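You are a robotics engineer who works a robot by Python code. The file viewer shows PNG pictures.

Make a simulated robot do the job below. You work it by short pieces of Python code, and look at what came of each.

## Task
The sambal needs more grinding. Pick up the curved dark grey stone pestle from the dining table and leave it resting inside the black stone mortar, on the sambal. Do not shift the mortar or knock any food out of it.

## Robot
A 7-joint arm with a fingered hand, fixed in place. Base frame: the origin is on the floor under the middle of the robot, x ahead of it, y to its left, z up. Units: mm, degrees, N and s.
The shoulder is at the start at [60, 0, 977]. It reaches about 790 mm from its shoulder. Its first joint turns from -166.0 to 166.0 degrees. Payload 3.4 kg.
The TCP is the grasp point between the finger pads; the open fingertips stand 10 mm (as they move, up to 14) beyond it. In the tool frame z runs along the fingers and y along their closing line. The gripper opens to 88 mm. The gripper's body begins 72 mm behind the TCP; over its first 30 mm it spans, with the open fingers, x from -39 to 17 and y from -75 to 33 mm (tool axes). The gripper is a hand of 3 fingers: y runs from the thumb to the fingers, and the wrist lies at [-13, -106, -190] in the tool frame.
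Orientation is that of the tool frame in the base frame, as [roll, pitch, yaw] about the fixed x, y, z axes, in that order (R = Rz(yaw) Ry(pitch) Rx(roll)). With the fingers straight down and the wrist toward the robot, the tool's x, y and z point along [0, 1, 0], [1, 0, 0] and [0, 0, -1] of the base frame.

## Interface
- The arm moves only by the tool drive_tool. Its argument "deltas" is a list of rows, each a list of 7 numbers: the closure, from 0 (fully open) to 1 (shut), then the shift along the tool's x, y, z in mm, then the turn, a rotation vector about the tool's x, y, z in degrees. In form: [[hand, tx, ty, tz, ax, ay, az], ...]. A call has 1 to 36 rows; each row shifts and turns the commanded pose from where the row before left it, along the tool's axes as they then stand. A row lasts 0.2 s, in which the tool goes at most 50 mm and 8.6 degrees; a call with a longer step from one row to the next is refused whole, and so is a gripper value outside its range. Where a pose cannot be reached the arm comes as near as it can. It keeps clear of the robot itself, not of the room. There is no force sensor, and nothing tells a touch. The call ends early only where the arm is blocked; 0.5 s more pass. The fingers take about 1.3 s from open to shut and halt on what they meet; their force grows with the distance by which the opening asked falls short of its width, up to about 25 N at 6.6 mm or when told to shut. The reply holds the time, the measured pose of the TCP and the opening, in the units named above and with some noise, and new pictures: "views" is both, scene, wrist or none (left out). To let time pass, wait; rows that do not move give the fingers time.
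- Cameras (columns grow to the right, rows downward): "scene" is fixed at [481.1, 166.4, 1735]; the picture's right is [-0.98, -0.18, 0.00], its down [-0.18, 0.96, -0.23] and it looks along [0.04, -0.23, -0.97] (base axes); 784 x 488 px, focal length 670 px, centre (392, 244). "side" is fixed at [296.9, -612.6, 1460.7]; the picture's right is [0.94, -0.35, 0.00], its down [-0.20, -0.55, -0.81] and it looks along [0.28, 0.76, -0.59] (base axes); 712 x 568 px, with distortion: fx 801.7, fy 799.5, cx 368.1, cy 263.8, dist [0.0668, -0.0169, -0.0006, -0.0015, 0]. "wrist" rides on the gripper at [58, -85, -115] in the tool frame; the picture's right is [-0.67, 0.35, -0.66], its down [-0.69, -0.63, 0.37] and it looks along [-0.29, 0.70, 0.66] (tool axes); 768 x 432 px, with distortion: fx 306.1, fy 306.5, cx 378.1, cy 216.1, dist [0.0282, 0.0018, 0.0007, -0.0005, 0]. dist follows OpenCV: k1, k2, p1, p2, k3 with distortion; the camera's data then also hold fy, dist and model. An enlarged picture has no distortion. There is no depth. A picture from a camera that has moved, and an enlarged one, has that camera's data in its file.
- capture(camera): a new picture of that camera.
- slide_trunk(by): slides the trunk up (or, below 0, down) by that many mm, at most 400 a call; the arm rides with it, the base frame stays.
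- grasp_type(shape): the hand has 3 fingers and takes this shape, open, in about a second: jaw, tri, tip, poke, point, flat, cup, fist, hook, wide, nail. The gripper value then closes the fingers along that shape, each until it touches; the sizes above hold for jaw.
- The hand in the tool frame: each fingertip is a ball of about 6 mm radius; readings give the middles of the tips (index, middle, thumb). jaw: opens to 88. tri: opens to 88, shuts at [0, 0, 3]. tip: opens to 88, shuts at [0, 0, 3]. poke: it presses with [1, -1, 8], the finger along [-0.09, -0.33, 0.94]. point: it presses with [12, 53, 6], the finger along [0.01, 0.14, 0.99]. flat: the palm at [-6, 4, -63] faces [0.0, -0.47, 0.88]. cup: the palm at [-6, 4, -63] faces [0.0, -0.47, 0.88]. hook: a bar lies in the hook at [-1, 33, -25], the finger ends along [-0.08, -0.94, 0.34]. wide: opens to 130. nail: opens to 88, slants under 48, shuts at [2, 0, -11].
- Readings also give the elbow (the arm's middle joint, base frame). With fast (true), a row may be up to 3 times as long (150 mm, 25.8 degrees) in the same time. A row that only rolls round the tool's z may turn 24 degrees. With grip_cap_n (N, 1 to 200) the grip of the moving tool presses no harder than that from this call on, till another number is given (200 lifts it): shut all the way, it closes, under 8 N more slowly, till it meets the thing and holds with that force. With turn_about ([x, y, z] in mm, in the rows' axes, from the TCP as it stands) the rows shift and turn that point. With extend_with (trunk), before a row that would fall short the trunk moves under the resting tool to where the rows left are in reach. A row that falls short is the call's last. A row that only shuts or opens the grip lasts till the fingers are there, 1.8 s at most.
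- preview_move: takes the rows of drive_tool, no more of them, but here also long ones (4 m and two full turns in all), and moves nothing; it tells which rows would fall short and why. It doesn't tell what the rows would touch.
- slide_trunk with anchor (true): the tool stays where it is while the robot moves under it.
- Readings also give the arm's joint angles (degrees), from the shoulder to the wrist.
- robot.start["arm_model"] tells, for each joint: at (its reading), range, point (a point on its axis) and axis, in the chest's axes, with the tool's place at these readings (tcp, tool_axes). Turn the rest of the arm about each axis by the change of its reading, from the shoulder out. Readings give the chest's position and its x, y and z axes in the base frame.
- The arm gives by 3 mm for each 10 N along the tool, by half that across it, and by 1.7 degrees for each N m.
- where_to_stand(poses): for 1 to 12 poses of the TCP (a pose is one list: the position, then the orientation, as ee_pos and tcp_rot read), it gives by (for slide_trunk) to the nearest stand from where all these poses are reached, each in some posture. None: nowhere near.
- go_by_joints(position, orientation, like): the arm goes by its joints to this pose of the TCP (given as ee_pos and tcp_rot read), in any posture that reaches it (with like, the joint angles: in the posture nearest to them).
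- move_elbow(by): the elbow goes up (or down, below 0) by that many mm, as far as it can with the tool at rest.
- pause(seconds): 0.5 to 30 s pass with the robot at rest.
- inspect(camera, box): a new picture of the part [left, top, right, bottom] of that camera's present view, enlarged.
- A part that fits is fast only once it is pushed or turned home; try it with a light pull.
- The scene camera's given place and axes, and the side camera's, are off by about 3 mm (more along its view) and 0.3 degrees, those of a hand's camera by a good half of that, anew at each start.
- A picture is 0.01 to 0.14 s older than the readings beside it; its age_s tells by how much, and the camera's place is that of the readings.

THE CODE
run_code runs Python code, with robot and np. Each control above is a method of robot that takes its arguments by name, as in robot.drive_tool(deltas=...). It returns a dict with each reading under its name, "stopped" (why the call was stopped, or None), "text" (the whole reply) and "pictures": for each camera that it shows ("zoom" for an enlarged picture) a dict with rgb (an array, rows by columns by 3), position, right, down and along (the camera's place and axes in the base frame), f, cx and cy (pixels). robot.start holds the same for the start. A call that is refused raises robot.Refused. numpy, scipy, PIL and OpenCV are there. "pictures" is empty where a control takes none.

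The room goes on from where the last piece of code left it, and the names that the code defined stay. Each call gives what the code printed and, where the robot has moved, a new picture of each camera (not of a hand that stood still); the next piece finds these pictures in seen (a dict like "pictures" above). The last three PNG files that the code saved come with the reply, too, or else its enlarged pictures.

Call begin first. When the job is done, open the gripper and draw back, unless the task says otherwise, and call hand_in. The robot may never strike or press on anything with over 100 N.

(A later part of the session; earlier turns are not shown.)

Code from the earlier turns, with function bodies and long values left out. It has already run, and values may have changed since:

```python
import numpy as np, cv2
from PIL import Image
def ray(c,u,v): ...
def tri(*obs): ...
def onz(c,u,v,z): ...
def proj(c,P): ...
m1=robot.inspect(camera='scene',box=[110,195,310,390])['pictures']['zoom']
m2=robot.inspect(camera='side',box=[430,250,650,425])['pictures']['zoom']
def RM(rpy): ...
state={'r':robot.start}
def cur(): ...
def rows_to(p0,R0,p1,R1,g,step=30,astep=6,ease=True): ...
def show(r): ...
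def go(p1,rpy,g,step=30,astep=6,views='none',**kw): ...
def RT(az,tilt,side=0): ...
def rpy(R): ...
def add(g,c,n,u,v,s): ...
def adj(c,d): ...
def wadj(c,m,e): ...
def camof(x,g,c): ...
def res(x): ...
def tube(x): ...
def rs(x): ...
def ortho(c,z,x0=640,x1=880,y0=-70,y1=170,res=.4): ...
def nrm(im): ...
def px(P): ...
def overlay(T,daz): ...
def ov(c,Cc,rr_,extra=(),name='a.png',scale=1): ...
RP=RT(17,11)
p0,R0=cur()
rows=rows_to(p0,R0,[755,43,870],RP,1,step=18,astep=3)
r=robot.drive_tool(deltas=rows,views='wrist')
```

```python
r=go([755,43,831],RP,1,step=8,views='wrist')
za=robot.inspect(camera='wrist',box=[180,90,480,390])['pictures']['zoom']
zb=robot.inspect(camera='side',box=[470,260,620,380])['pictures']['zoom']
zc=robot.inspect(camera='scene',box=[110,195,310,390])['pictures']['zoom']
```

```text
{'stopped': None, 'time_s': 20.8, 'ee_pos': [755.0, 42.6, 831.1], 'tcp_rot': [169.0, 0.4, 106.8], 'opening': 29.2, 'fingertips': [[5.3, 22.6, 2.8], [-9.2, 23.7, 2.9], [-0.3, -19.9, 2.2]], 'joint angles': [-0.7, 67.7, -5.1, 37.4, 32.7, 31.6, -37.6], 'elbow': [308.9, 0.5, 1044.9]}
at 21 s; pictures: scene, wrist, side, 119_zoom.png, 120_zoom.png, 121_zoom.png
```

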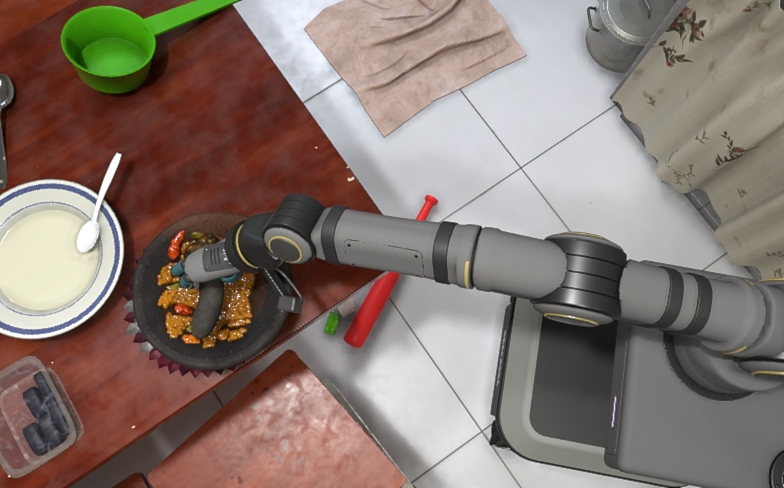

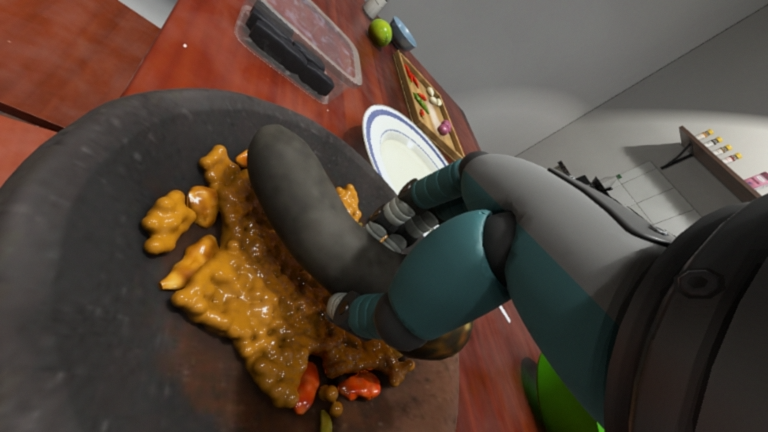

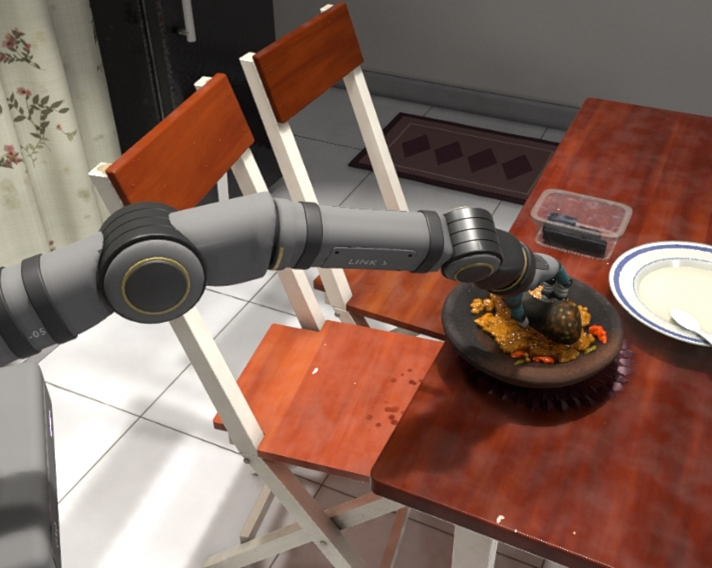

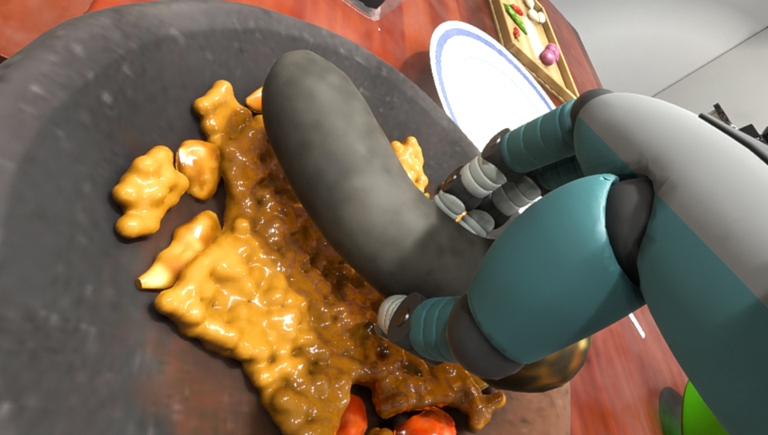

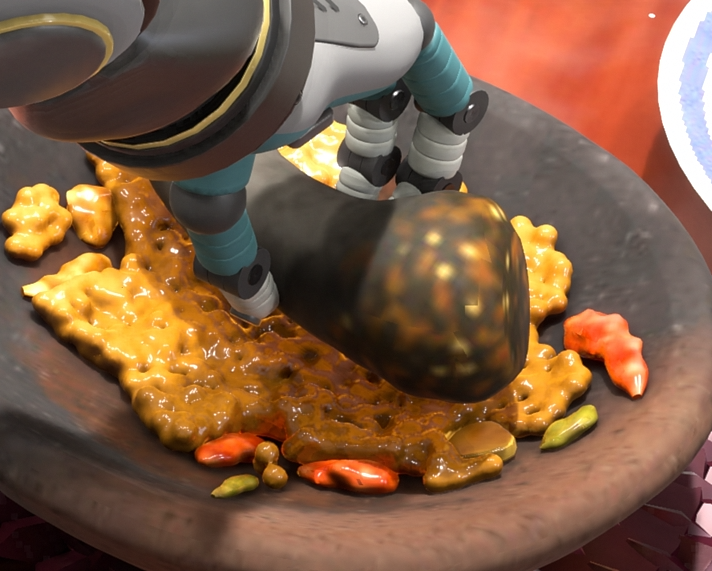

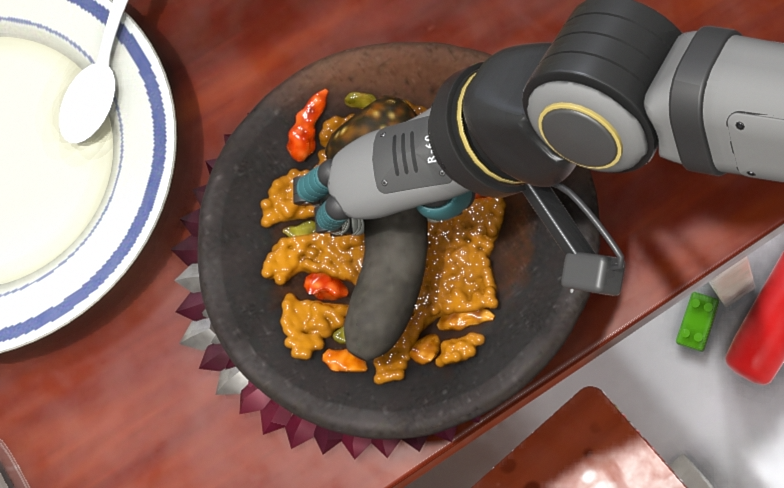

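```python
def gray(a): return cv2.cvtColor(a,cv2.COLOR_RGB2GRAY).astype(np.float32)
def track(ref,img,box,m=60):
    x0,y0,x1,y1=box;T=gray(ref)[y0:y1,x0:x1];X0=max(0,x0-m);Y0=max(0,y0-m)
    Sx=gray(img)[Y0:y1+m,X0:x1+m];R_=cv2.matchTemplate(Sx,T,cv2.TM_CCOEFF_NORMED);j,i=np.unravel_index(R_.argmax(),R_.shape)
    dx=dy=0
    if 0<i<R_.shape[1]-1: dx=.5*(R_[j,i-1]-R_[j,i+1])/(R_[j,i-1]-2*R_[j,i]+R_[j,i+1])
    if 0<j<R_.shape[0]-1: dy=.5*(R_[j-1,i]-R_[j+1,i])/(R_[j-1,i]-2*R_[j,i]+R_[j+1,i])
    return round(float(X0+i+dx-x0),1),round(float(Y0+j+dy-y0),1),round(float(R_.max()),2)
def down(d,g=1,n=1):
    v=RP.T@np.array([0,0,-d/n])
    r=robot.drive_tool(deltas=[[g,*map(float,v),0,0,0]]*n+[[g,0,0,0,0,0,0]],views='none');state['r']=r;return r
def look():
    a=robot.inspect(camera='wrist',box=[180,90,480,390])['pictures']['zoom']
    b=robot.inspect(camera='side',box=[470,260,620,380])['pictures']['zoom']
    return a,b
tot=0
def report(r,a,b):
    print(tot,r['ee_pos'],r['tcp_rot'],r['opening'],'wrist handle',track(za['rgb'],a['rgb'],(285,70,365,200),25),'wrist head',track(za['rgb'],a['rgb'],(510,360,570,385),15),'side head',track(zb['rgb'],b['rgb'],(410,220,510,350),80),'side hand',track(zb['rgb'],b['rgb'],(310,0,400,60),80),'chilli',track(zb['rgb'],b['rgb'],(560,300,660,400),20))
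for d in (4,2,2,2):
    r=down(d);tot+=d;a,b=look();report(r,a,b)
```

```text
4 [754.7, 42.3, 826.1] [168.9, 0.3, 106.9] 29.2 wrist handle (-0.7, -1.4, 1.0) wrist head (0.1, 0.1, 1.0) side head (-3.6, 8.3, 1.0) side hand (-3.8, 9.1, 1.0) chilli (0.0, -0.0, 1.0)
6 [753.3, 43.2, 826.0] [168.9, 0.3, 106.8] 29.2 wrist handle (0.0, -0.0, 1.0) wrist head (0.1, 0.1, 1.0) side head (-4.0, 16.8, 1.0) side hand (-4.1, 18.2, 1.0) chilli (-0.4, 0.5, 0.78)
8 [754.4, 41.9, 822.1] [169.0, 0.3, 106.8] 29.2 wrist handle (0.8, -1.9, 0.98) wrist head (0.1, 0.1, 0.99) side head (-4.9, 21.6, 1.0) side hand (-4.3, 23.7, 0.99) chilli (-0.4, 0.6, 0.78)
10 [754.7, 41.8, 821.5] [168.9, 0.3, 106.8] 29.2 wrist handle (-12.9, -20.9, 0.95) wrist head (0.1, 0.1, 0.99) side head (-5.2, 27.8, 1.0) side hand (-4.8, 30.0, 0.99) chilli (-0.4, 0.6, 0.78)
at 24 s; pictures: scene, wrist, side, 131_zoom.png, 133_zoom.png, 134_zoom.png
```

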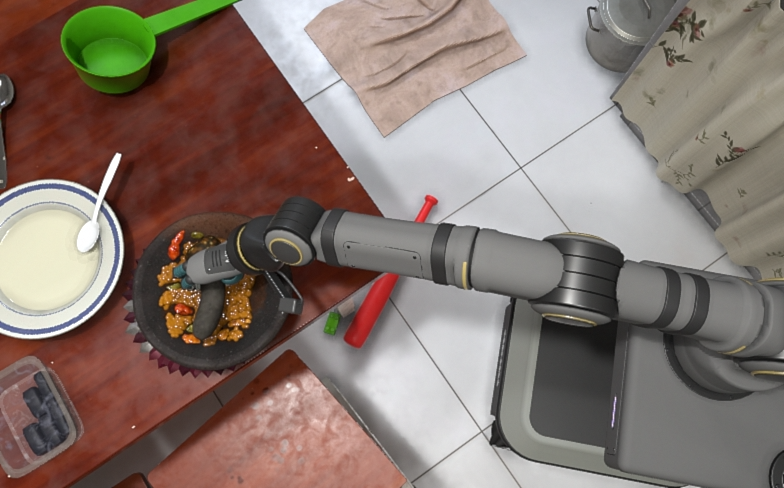

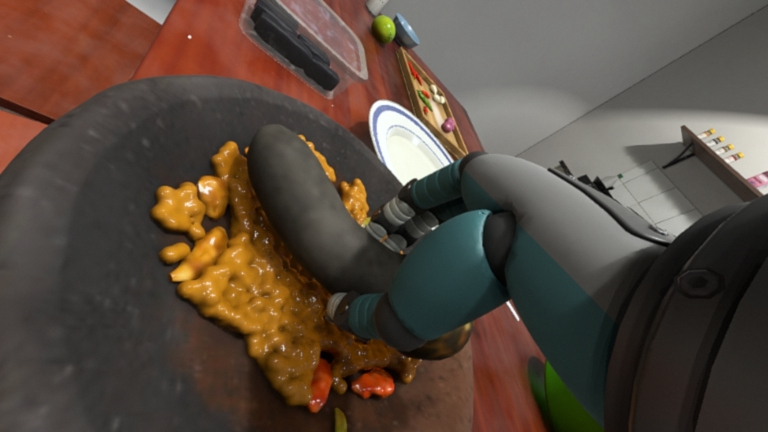

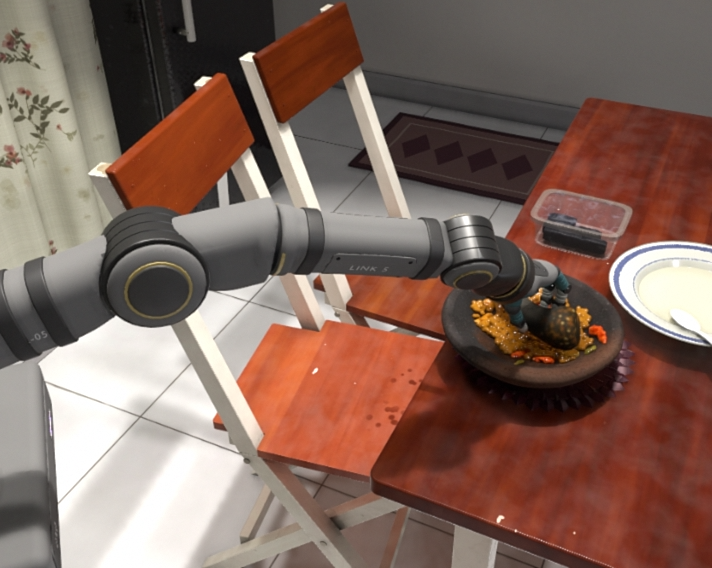

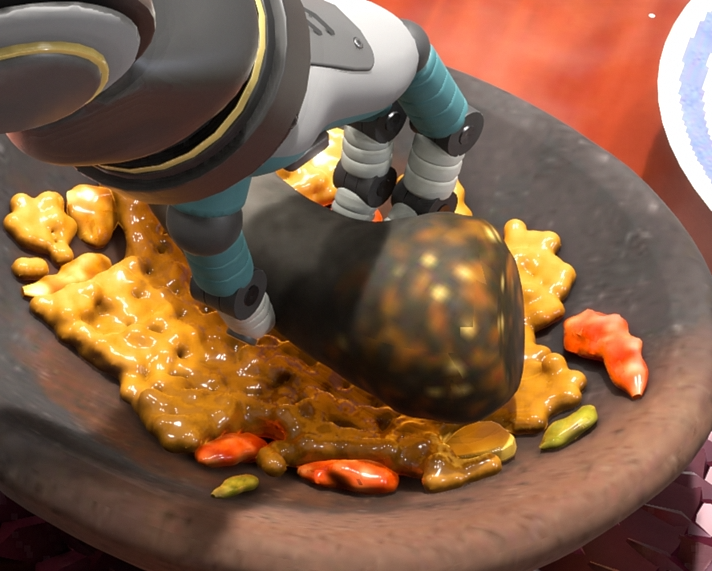

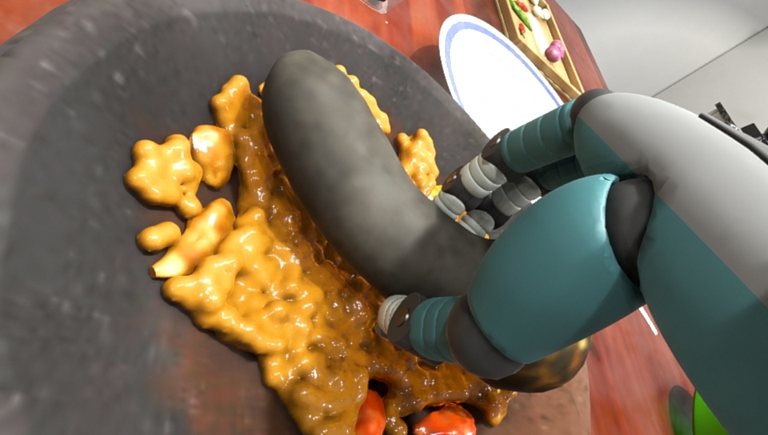

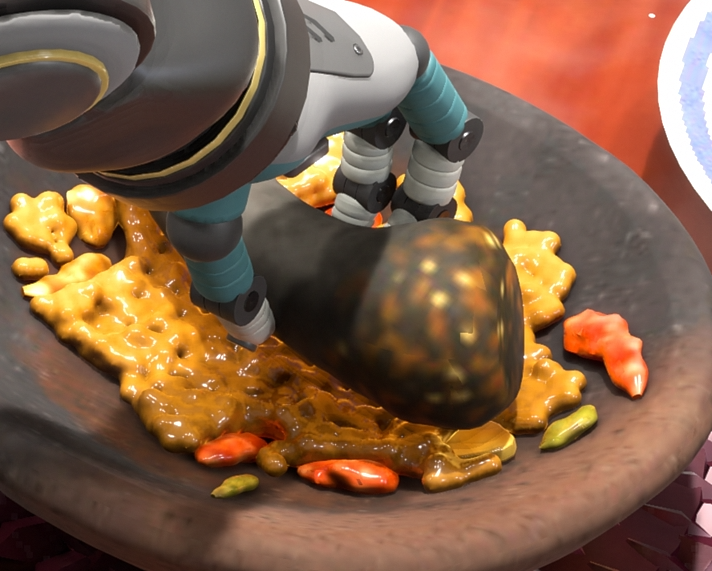

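```python
def report(r,a,b):
    print(tot,r['ee_pos'],r['tcp_rot'],r['opening'],'wrist handle',track(za['rgb'],a['rgb'],(280,62,330,110),12),'wrist head',track(za['rgb'],a['rgb'],(510,360,570,385),15),'side head',track(zb['rgb'],b['rgb'],(410,220,510,350),80),'side hand',track(zb['rgb'],b['rgb'],(310,0,400,60),80),'chilli',track(zb['rgb'],b['rgb'],(590,315,650,400),20))
for d in (2,2):
    r=down(d);tot+=d;a,b=look();report(r,a,b)
```

```text
12 [753.8, 42.3, 819.5] [168.9, 0.3, 106.8] 29.2 wrist handle (0.1, 0.1, 1.0) wrist head (0.2, 0.1, 0.99) side head (-5.6, 35.4, 0.99) side hand (-4.9, 38.5, 0.99) chilli (-0.4, 0.2, 0.99)
14 [754.7, 42.4, 817.3] [168.9, 0.3, 106.8] 29.2 wrist handle (-0.7, 0.7, 1.0) wrist head (0.4, 0.1, 0.98) side head (-9.3, 38.8, 1.0) side hand (-8.1, 44.2, 0.99) chilli (-0.5, 0.3, 0.99)
at 28 s; pictures: scene, wrist, side, 138_zoom.png, 140_zoom.png, 141_zoom.png
```

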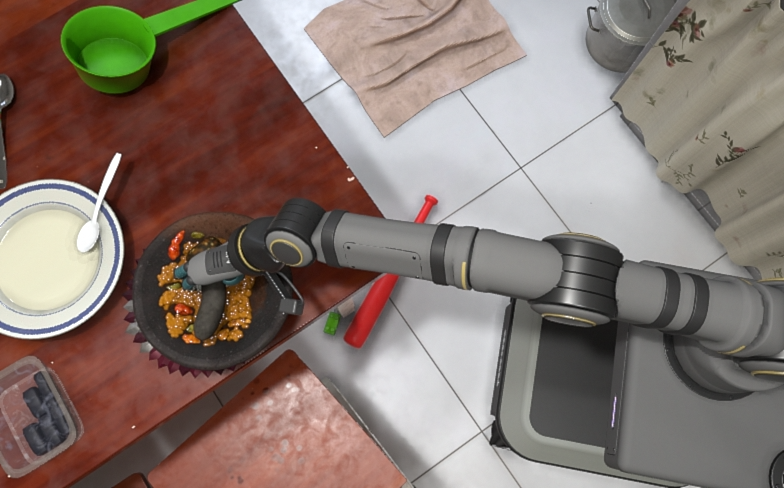

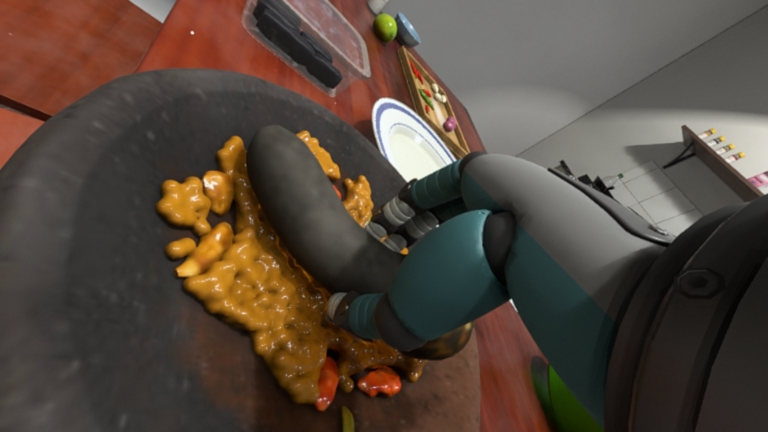

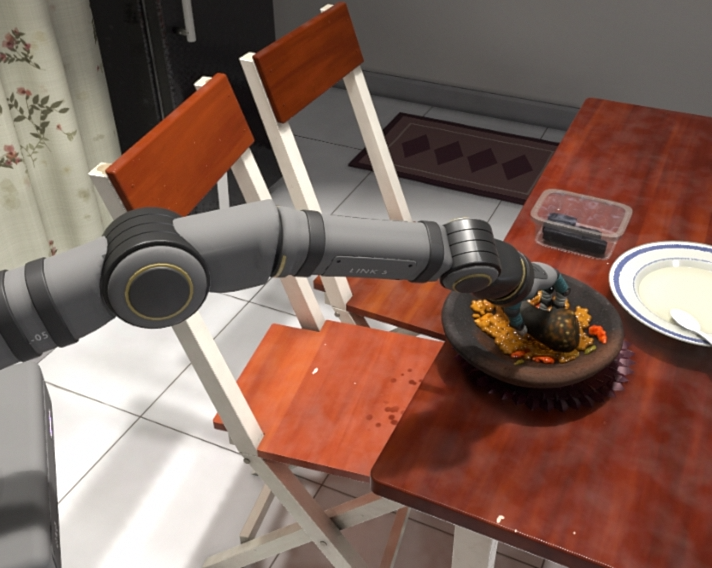

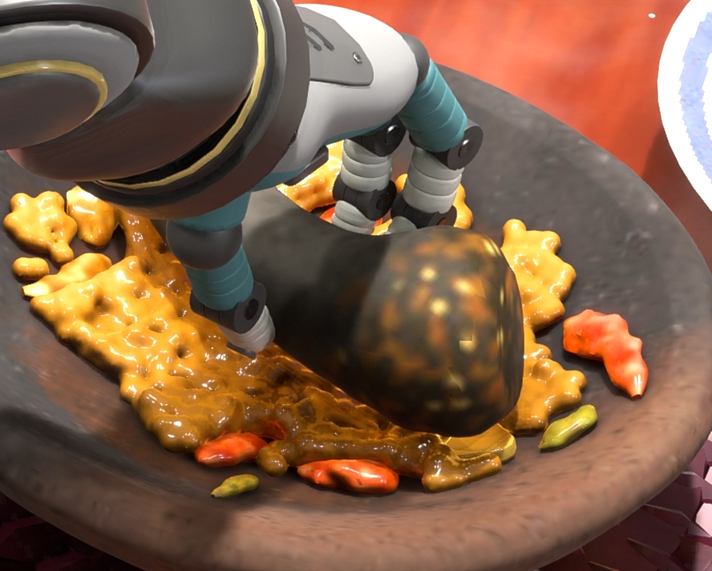

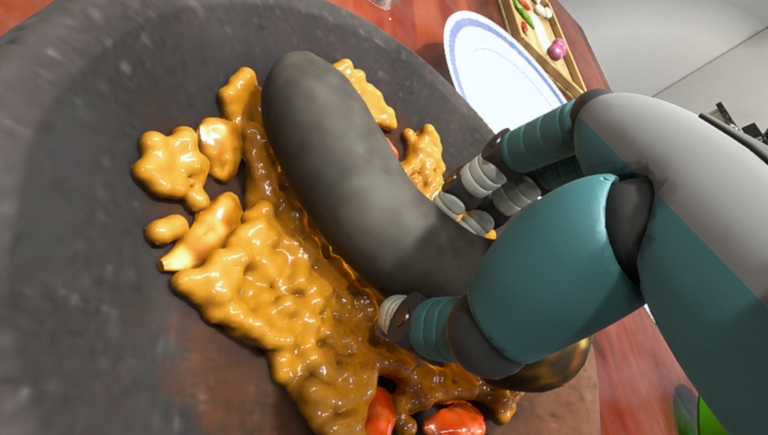

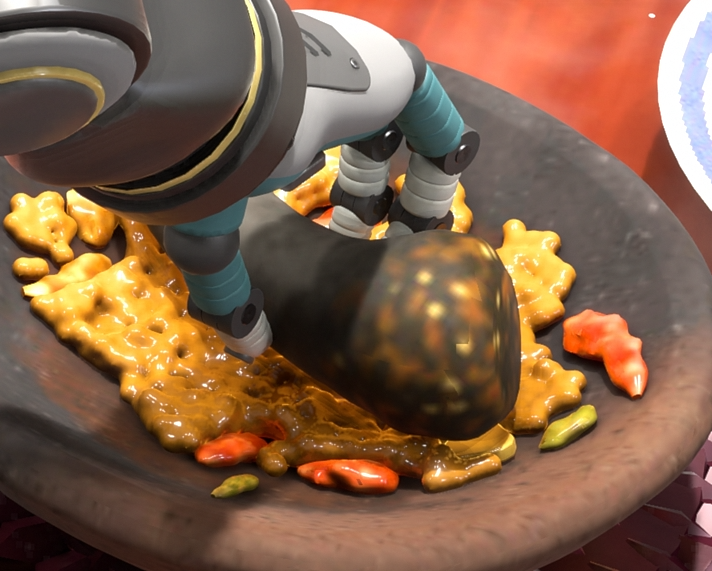

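```python
r=down(1.5);tot+=1.5;a,b=look();report(r,a,b)
```

```text
15.5 [755.1, 41.9, 814.9] [168.9, 0.3, 106.8] 29.2 wrist handle (-2.1, 1.6, 1.0) wrist head (1.9, -0.8, 0.97) side head (-10.1, 40.8, 1.0) side hand (-8.0, 48.5, 0.98) chilli (-0.7, 0.4, 0.99)
at 31 s; pictures: scene, wrist, side, 144_zoom.png, 145_zoom.png
```

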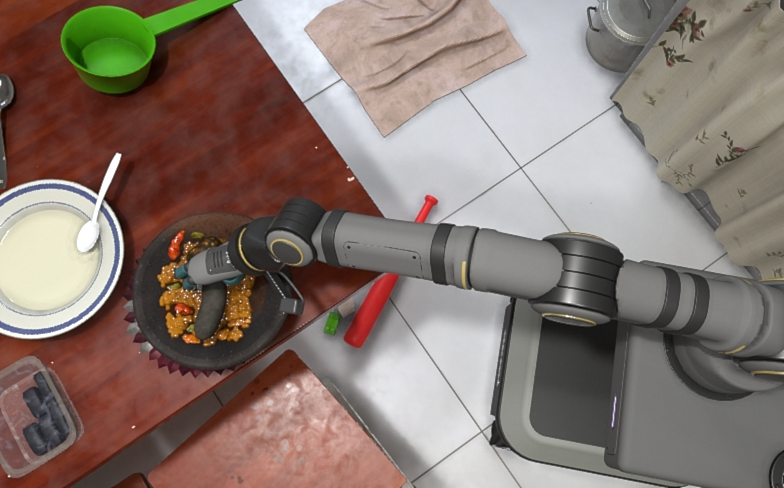

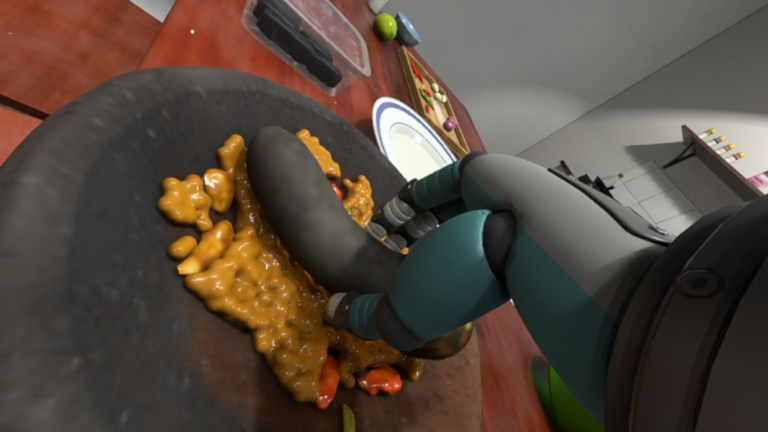

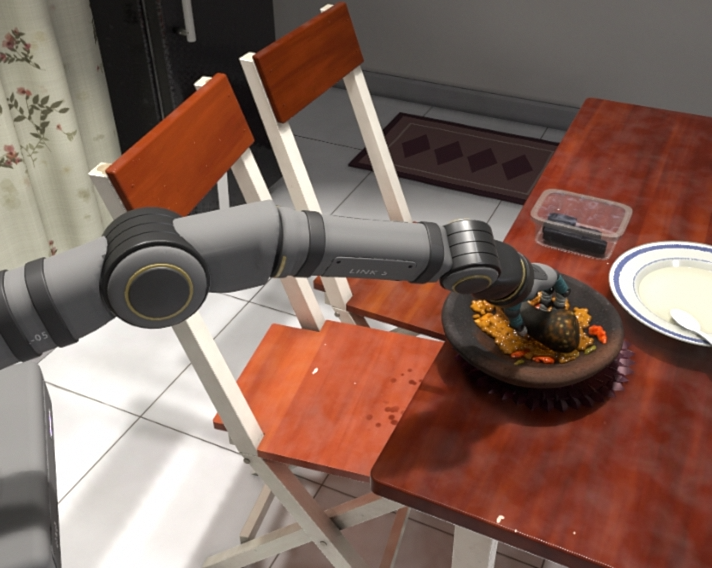

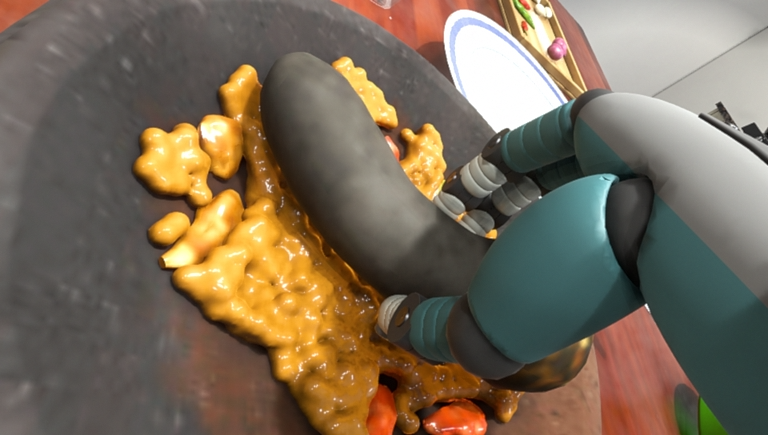

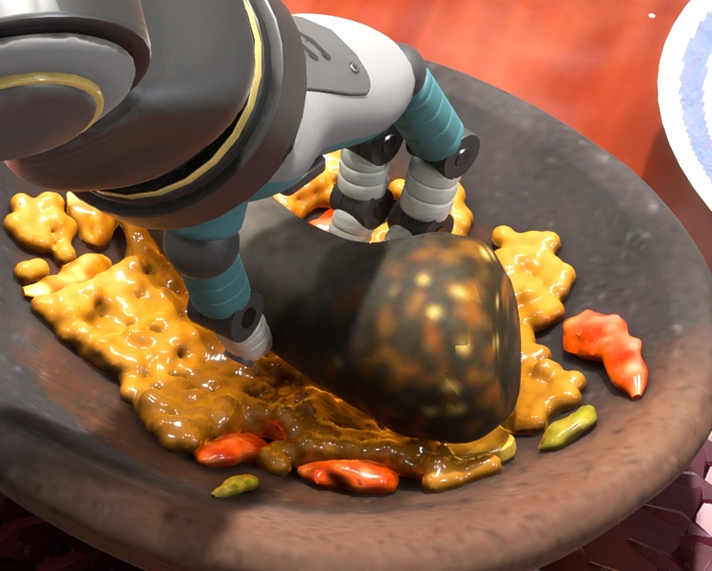

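```python
rows=[[g,0,0,0,0,0,0] for g in (0.74,0.70,0.66,0.62,0.58,0.54,0.5,0.46,0.43,0.43,0.43)]
r=robot.drive_tool(deltas=rows,views='none');show(r)
a,b=look();report(r,a,b)
```

```text
{'stopped': None, 'time_s': 34.0, 'ee_pos': [754.3, 42.0, 814.8], 'tcp_rot': [168.9, 0.4, 106.9], 'opening': 50.2, 'fingertips': [[5.4, 29.6, 2.7], [-9.0, 31.0, 3.3], [0.3, -32.4, 2.2]], 'joint angles': [-0.5, 69.2, -4.3, 37.4, 32.9, 30.0, -38.7], 'elbow': [316.7, 0.2, 1036.1]}
15.5 [754.3, 42.0, 814.8] [168.9, 0.4, 106.9] 50.2 wrist handle (-12.0, 12.0, 0.73) wrist head (-13.1, 2.7, 0.66) side head (-57.4, 80.0, 0.55) side hand (-9.2, 49.9, 0.99) chilli (-0.5, 1.0, 0.99)
at 34 s; pictures: scene, wrist, side, 148_zoom.png, 149_zoom.png
```

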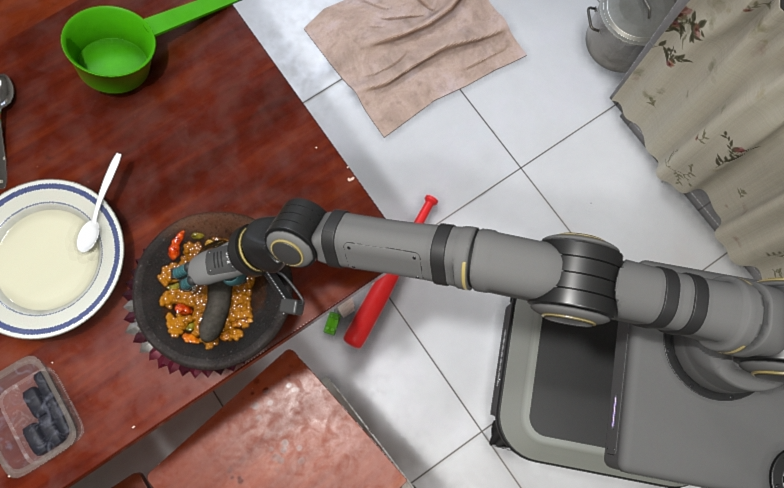

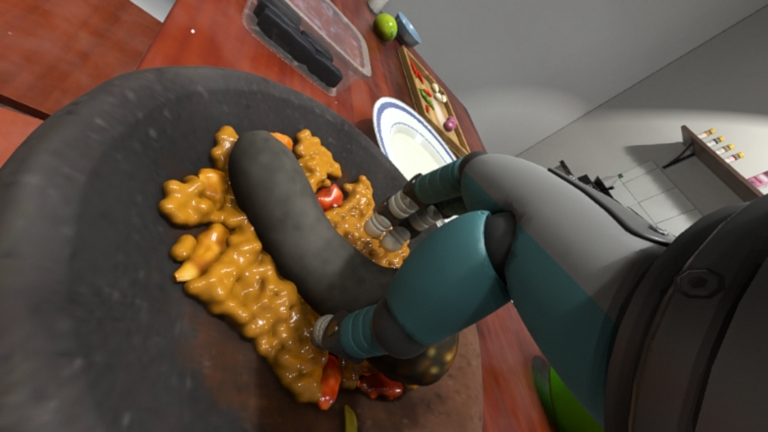

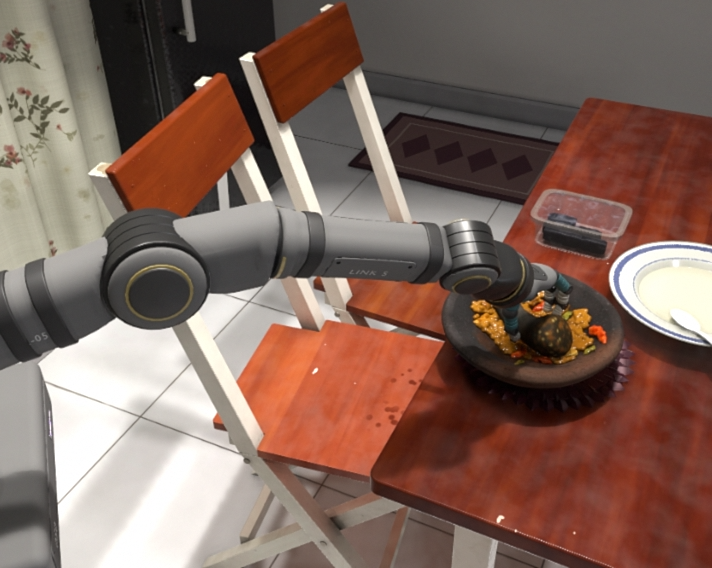

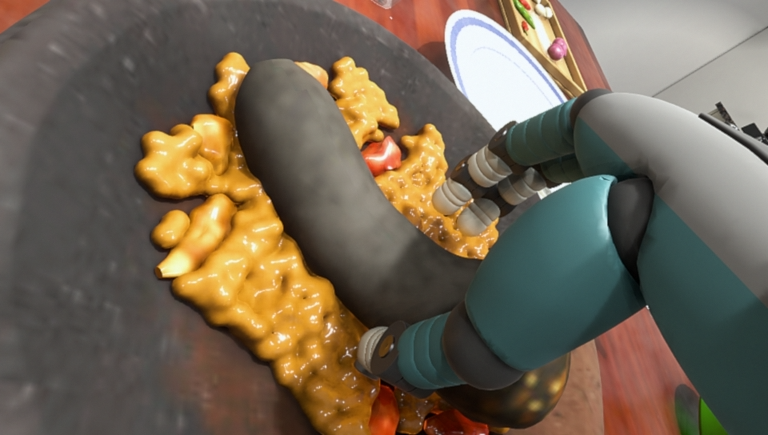

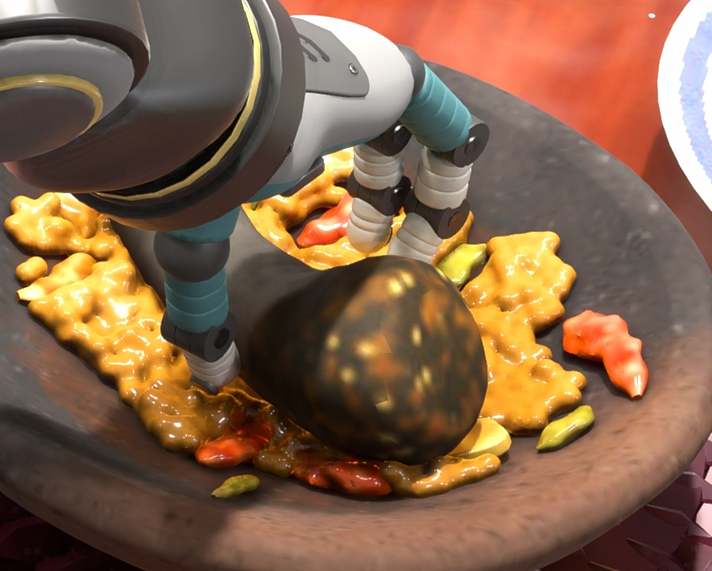

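```python
def rel(v,g,n):
    w=RP.T@np.array(v,float)/n
    return [[g,*map(float,w),0,0,0]]*n
back=np.array([-np.cos(np.radians(17)),-np.sin(np.radians(17)),0])
rows=rel(back*4+[0,0,4],0.43,4)+rel([0,0,2],0.38,2)+rel([0,0,2],0.33,2)+[[0.33,0,0,0,0,0,0]]*3
r=robot.drive_tool(deltas=rows,views='none');show(r)
a,b=look()
```

```text
{'stopped': None, 'time_s': 38.7, 'ee_pos': [750.2, 40.8, 823.2], 'tcp_rot': [168.9, 0.5, 106.7], 'opening': 60.1, 'fingertips': [[4.7, 35.1, 2.4], [-8.8, 35.3, 2.3], [-0.1, -35.8, 3.0]], 'joint angles': [-0.3, 66.8, -3.9, 40.4, 33.0, 29.6, -39.3], 'elbow': [313.0, -1.7, 1047.4]}
at 39 s; pictures: scene, wrist, side, 152_zoom.png, 153_zoom.png
```

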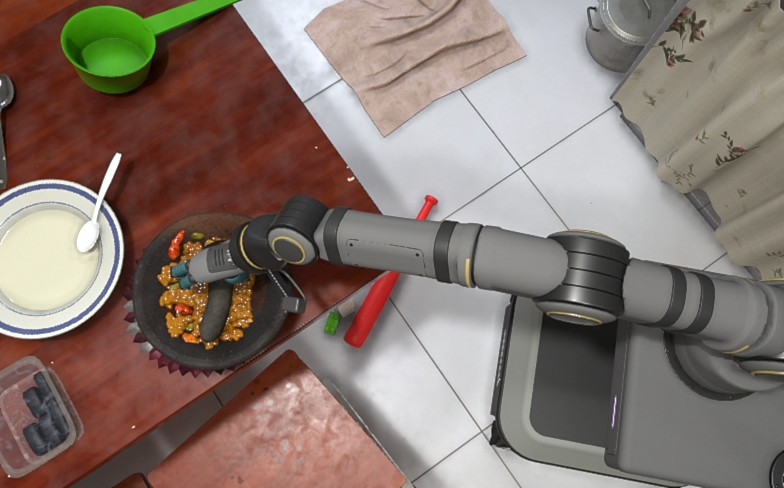

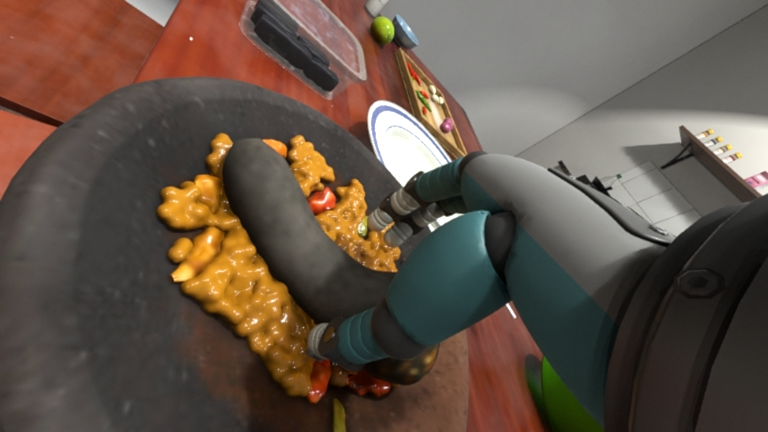

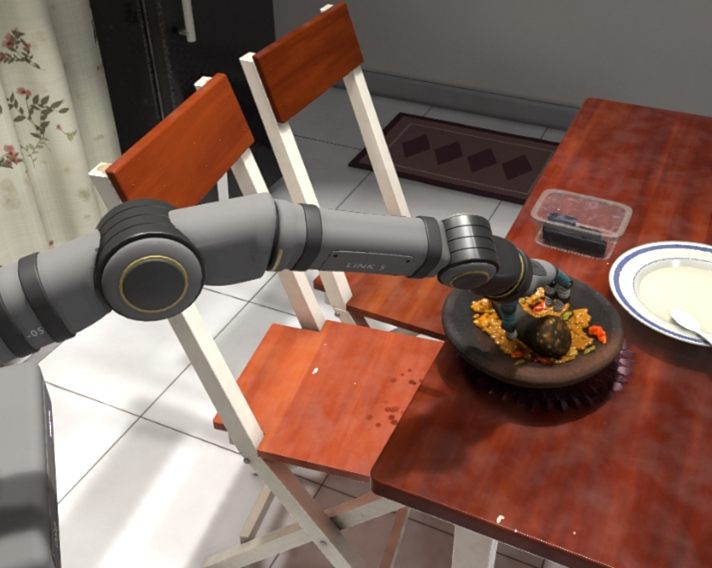

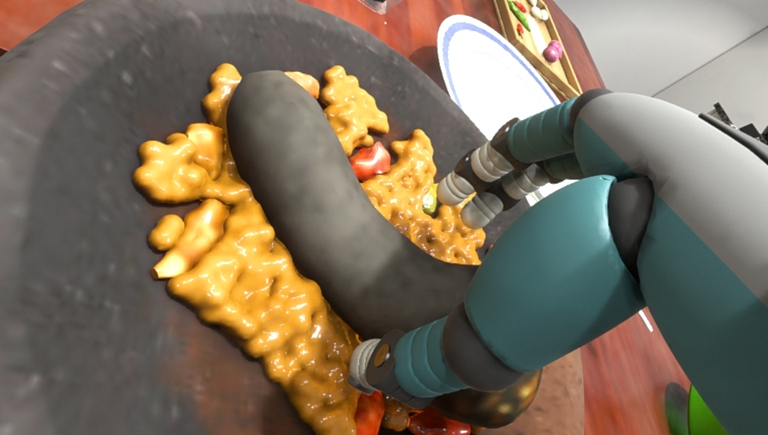

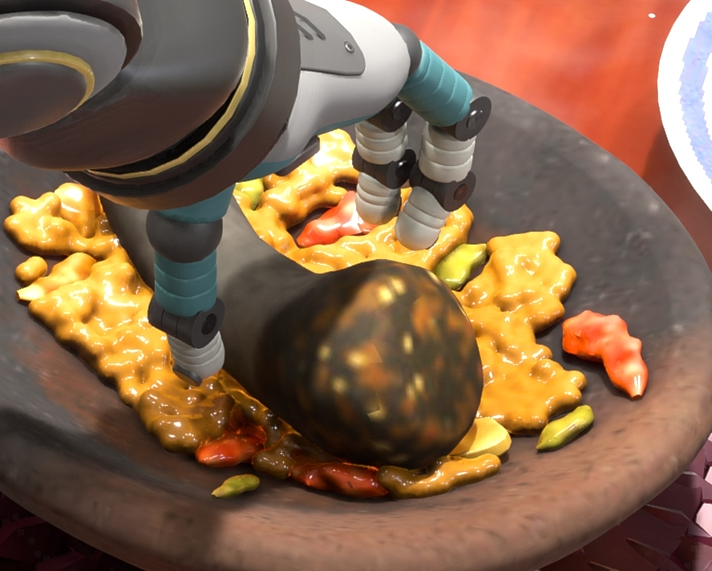

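```python
rows=rel([0,0,15],0.33,3)+rel([0,0,30],0.3,3)+rel([0,0,40],0.2,3)
r=robot.drive_tool(deltas=rows,views='none');show(r)
r=go([520,-110,1020],RT(10,10),0,step=30)
f0=robot.inspect(camera='scene',box=[110,195,310,390])['pictures']['zoom']
robot.pause(seconds=4)
f1=robot.inspect(camera='scene',box=[110,195,310,390])['pictures']['zoom']
f2=robot.inspect(camera='side',box=[430,250,650,425])['pictures']['zoom']
print('pestle drift',track(f0['rgb'],f1['rgb'],(340,100,450,360),15))
print('mortar rim shift',track(m1['rgb'],f1['rgb'],(520,90,620,330),15),track(m1['rgb'],f1['rgb'],(170,250,270,420),15),track(m2['rgb'],f2['rgb'],(200,390,560,480),15))
Image.fromarray(f1['rgb']).save('a.png');Image.fromarray(f2['rgb']).save('b.png')
```

```text
{'stopped': None, 'time_s': 43.5, 'ee_pos': [750.3, 42.0, 908.4], 'tcp_rot': [168.8, 0.5, 106.7], 'opening': 71.1, 'fingertips': [[5.4, 40.5, 2.9], [-9.0, 41.7, 2.7], [-0.1, -42.9, 3.4]], 'joint angles': [-1.3, 62.6, -8.0, 32.6, 29.6, 40.9, -31.1], 'elbow': [305.6, 1.6, 1064.4]}
{'stopped': None, 'time_s': 46.5, 'ee_pos': [519.9, -112.3, 1021.9], 'tcp_rot': [170.2, -0.1, 100.8], 'opening': 81.4, 'fingertips': [[5.1, 49.8, 1.9], [-9.0, 50.2, 3.0], [-0.1, -50.8, 0.7]], 'joint angles': [20.5, 4.1, -4.3, 100.2, 39.6, 42.0, -57.3], 'elbow': [109.8, -20.9, 1232.4]}
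pestle drift (-0.0, -0.0, 1.0)
mortar rim shift (-0.1, -0.3, 1.0) (0.2, -0.1, 0.98) (0.1, 0.2, 1.0)
at 51 s; pictures: scene, wrist, side, a.png, b.png
```

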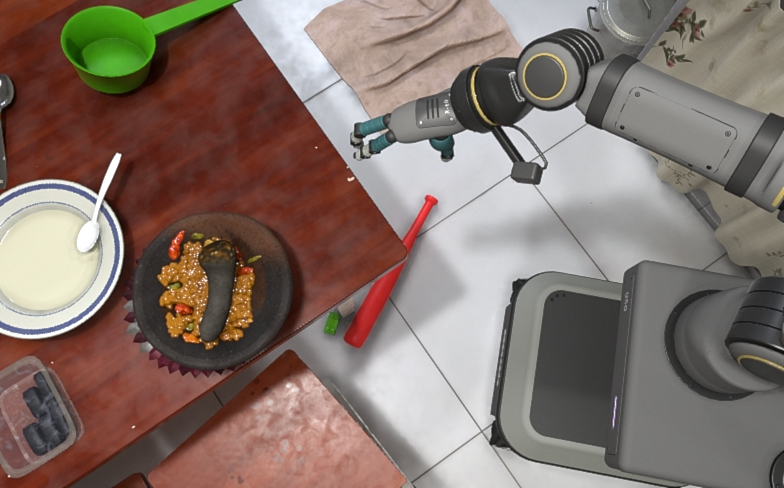

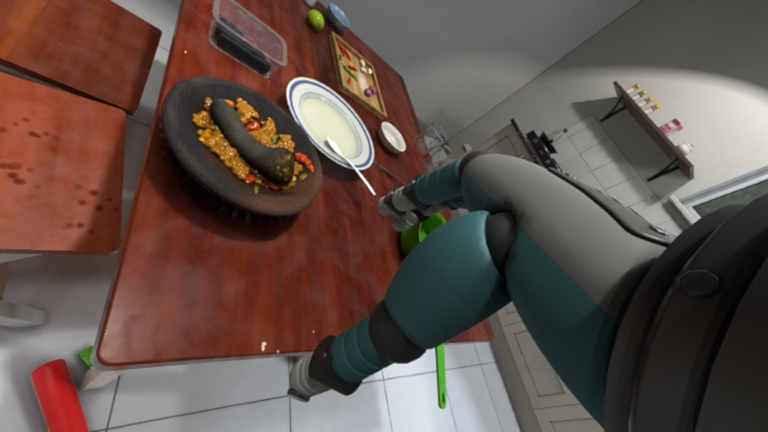

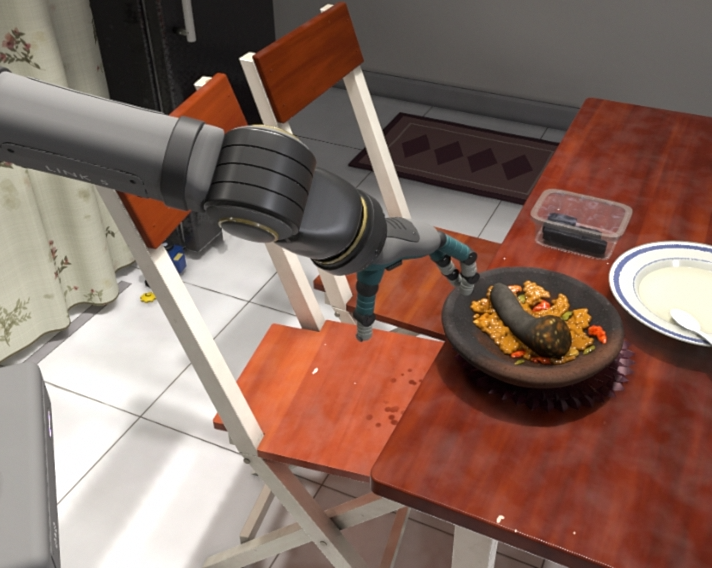

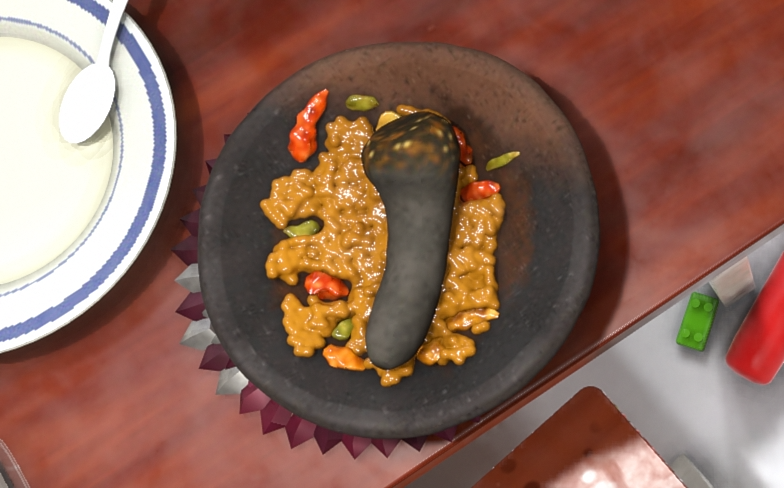

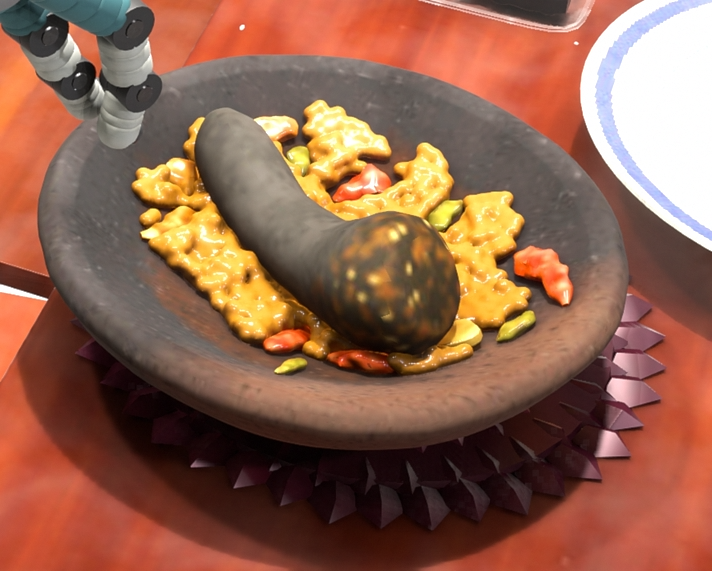

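Request:
hand_in()

```text
Handed in.
```

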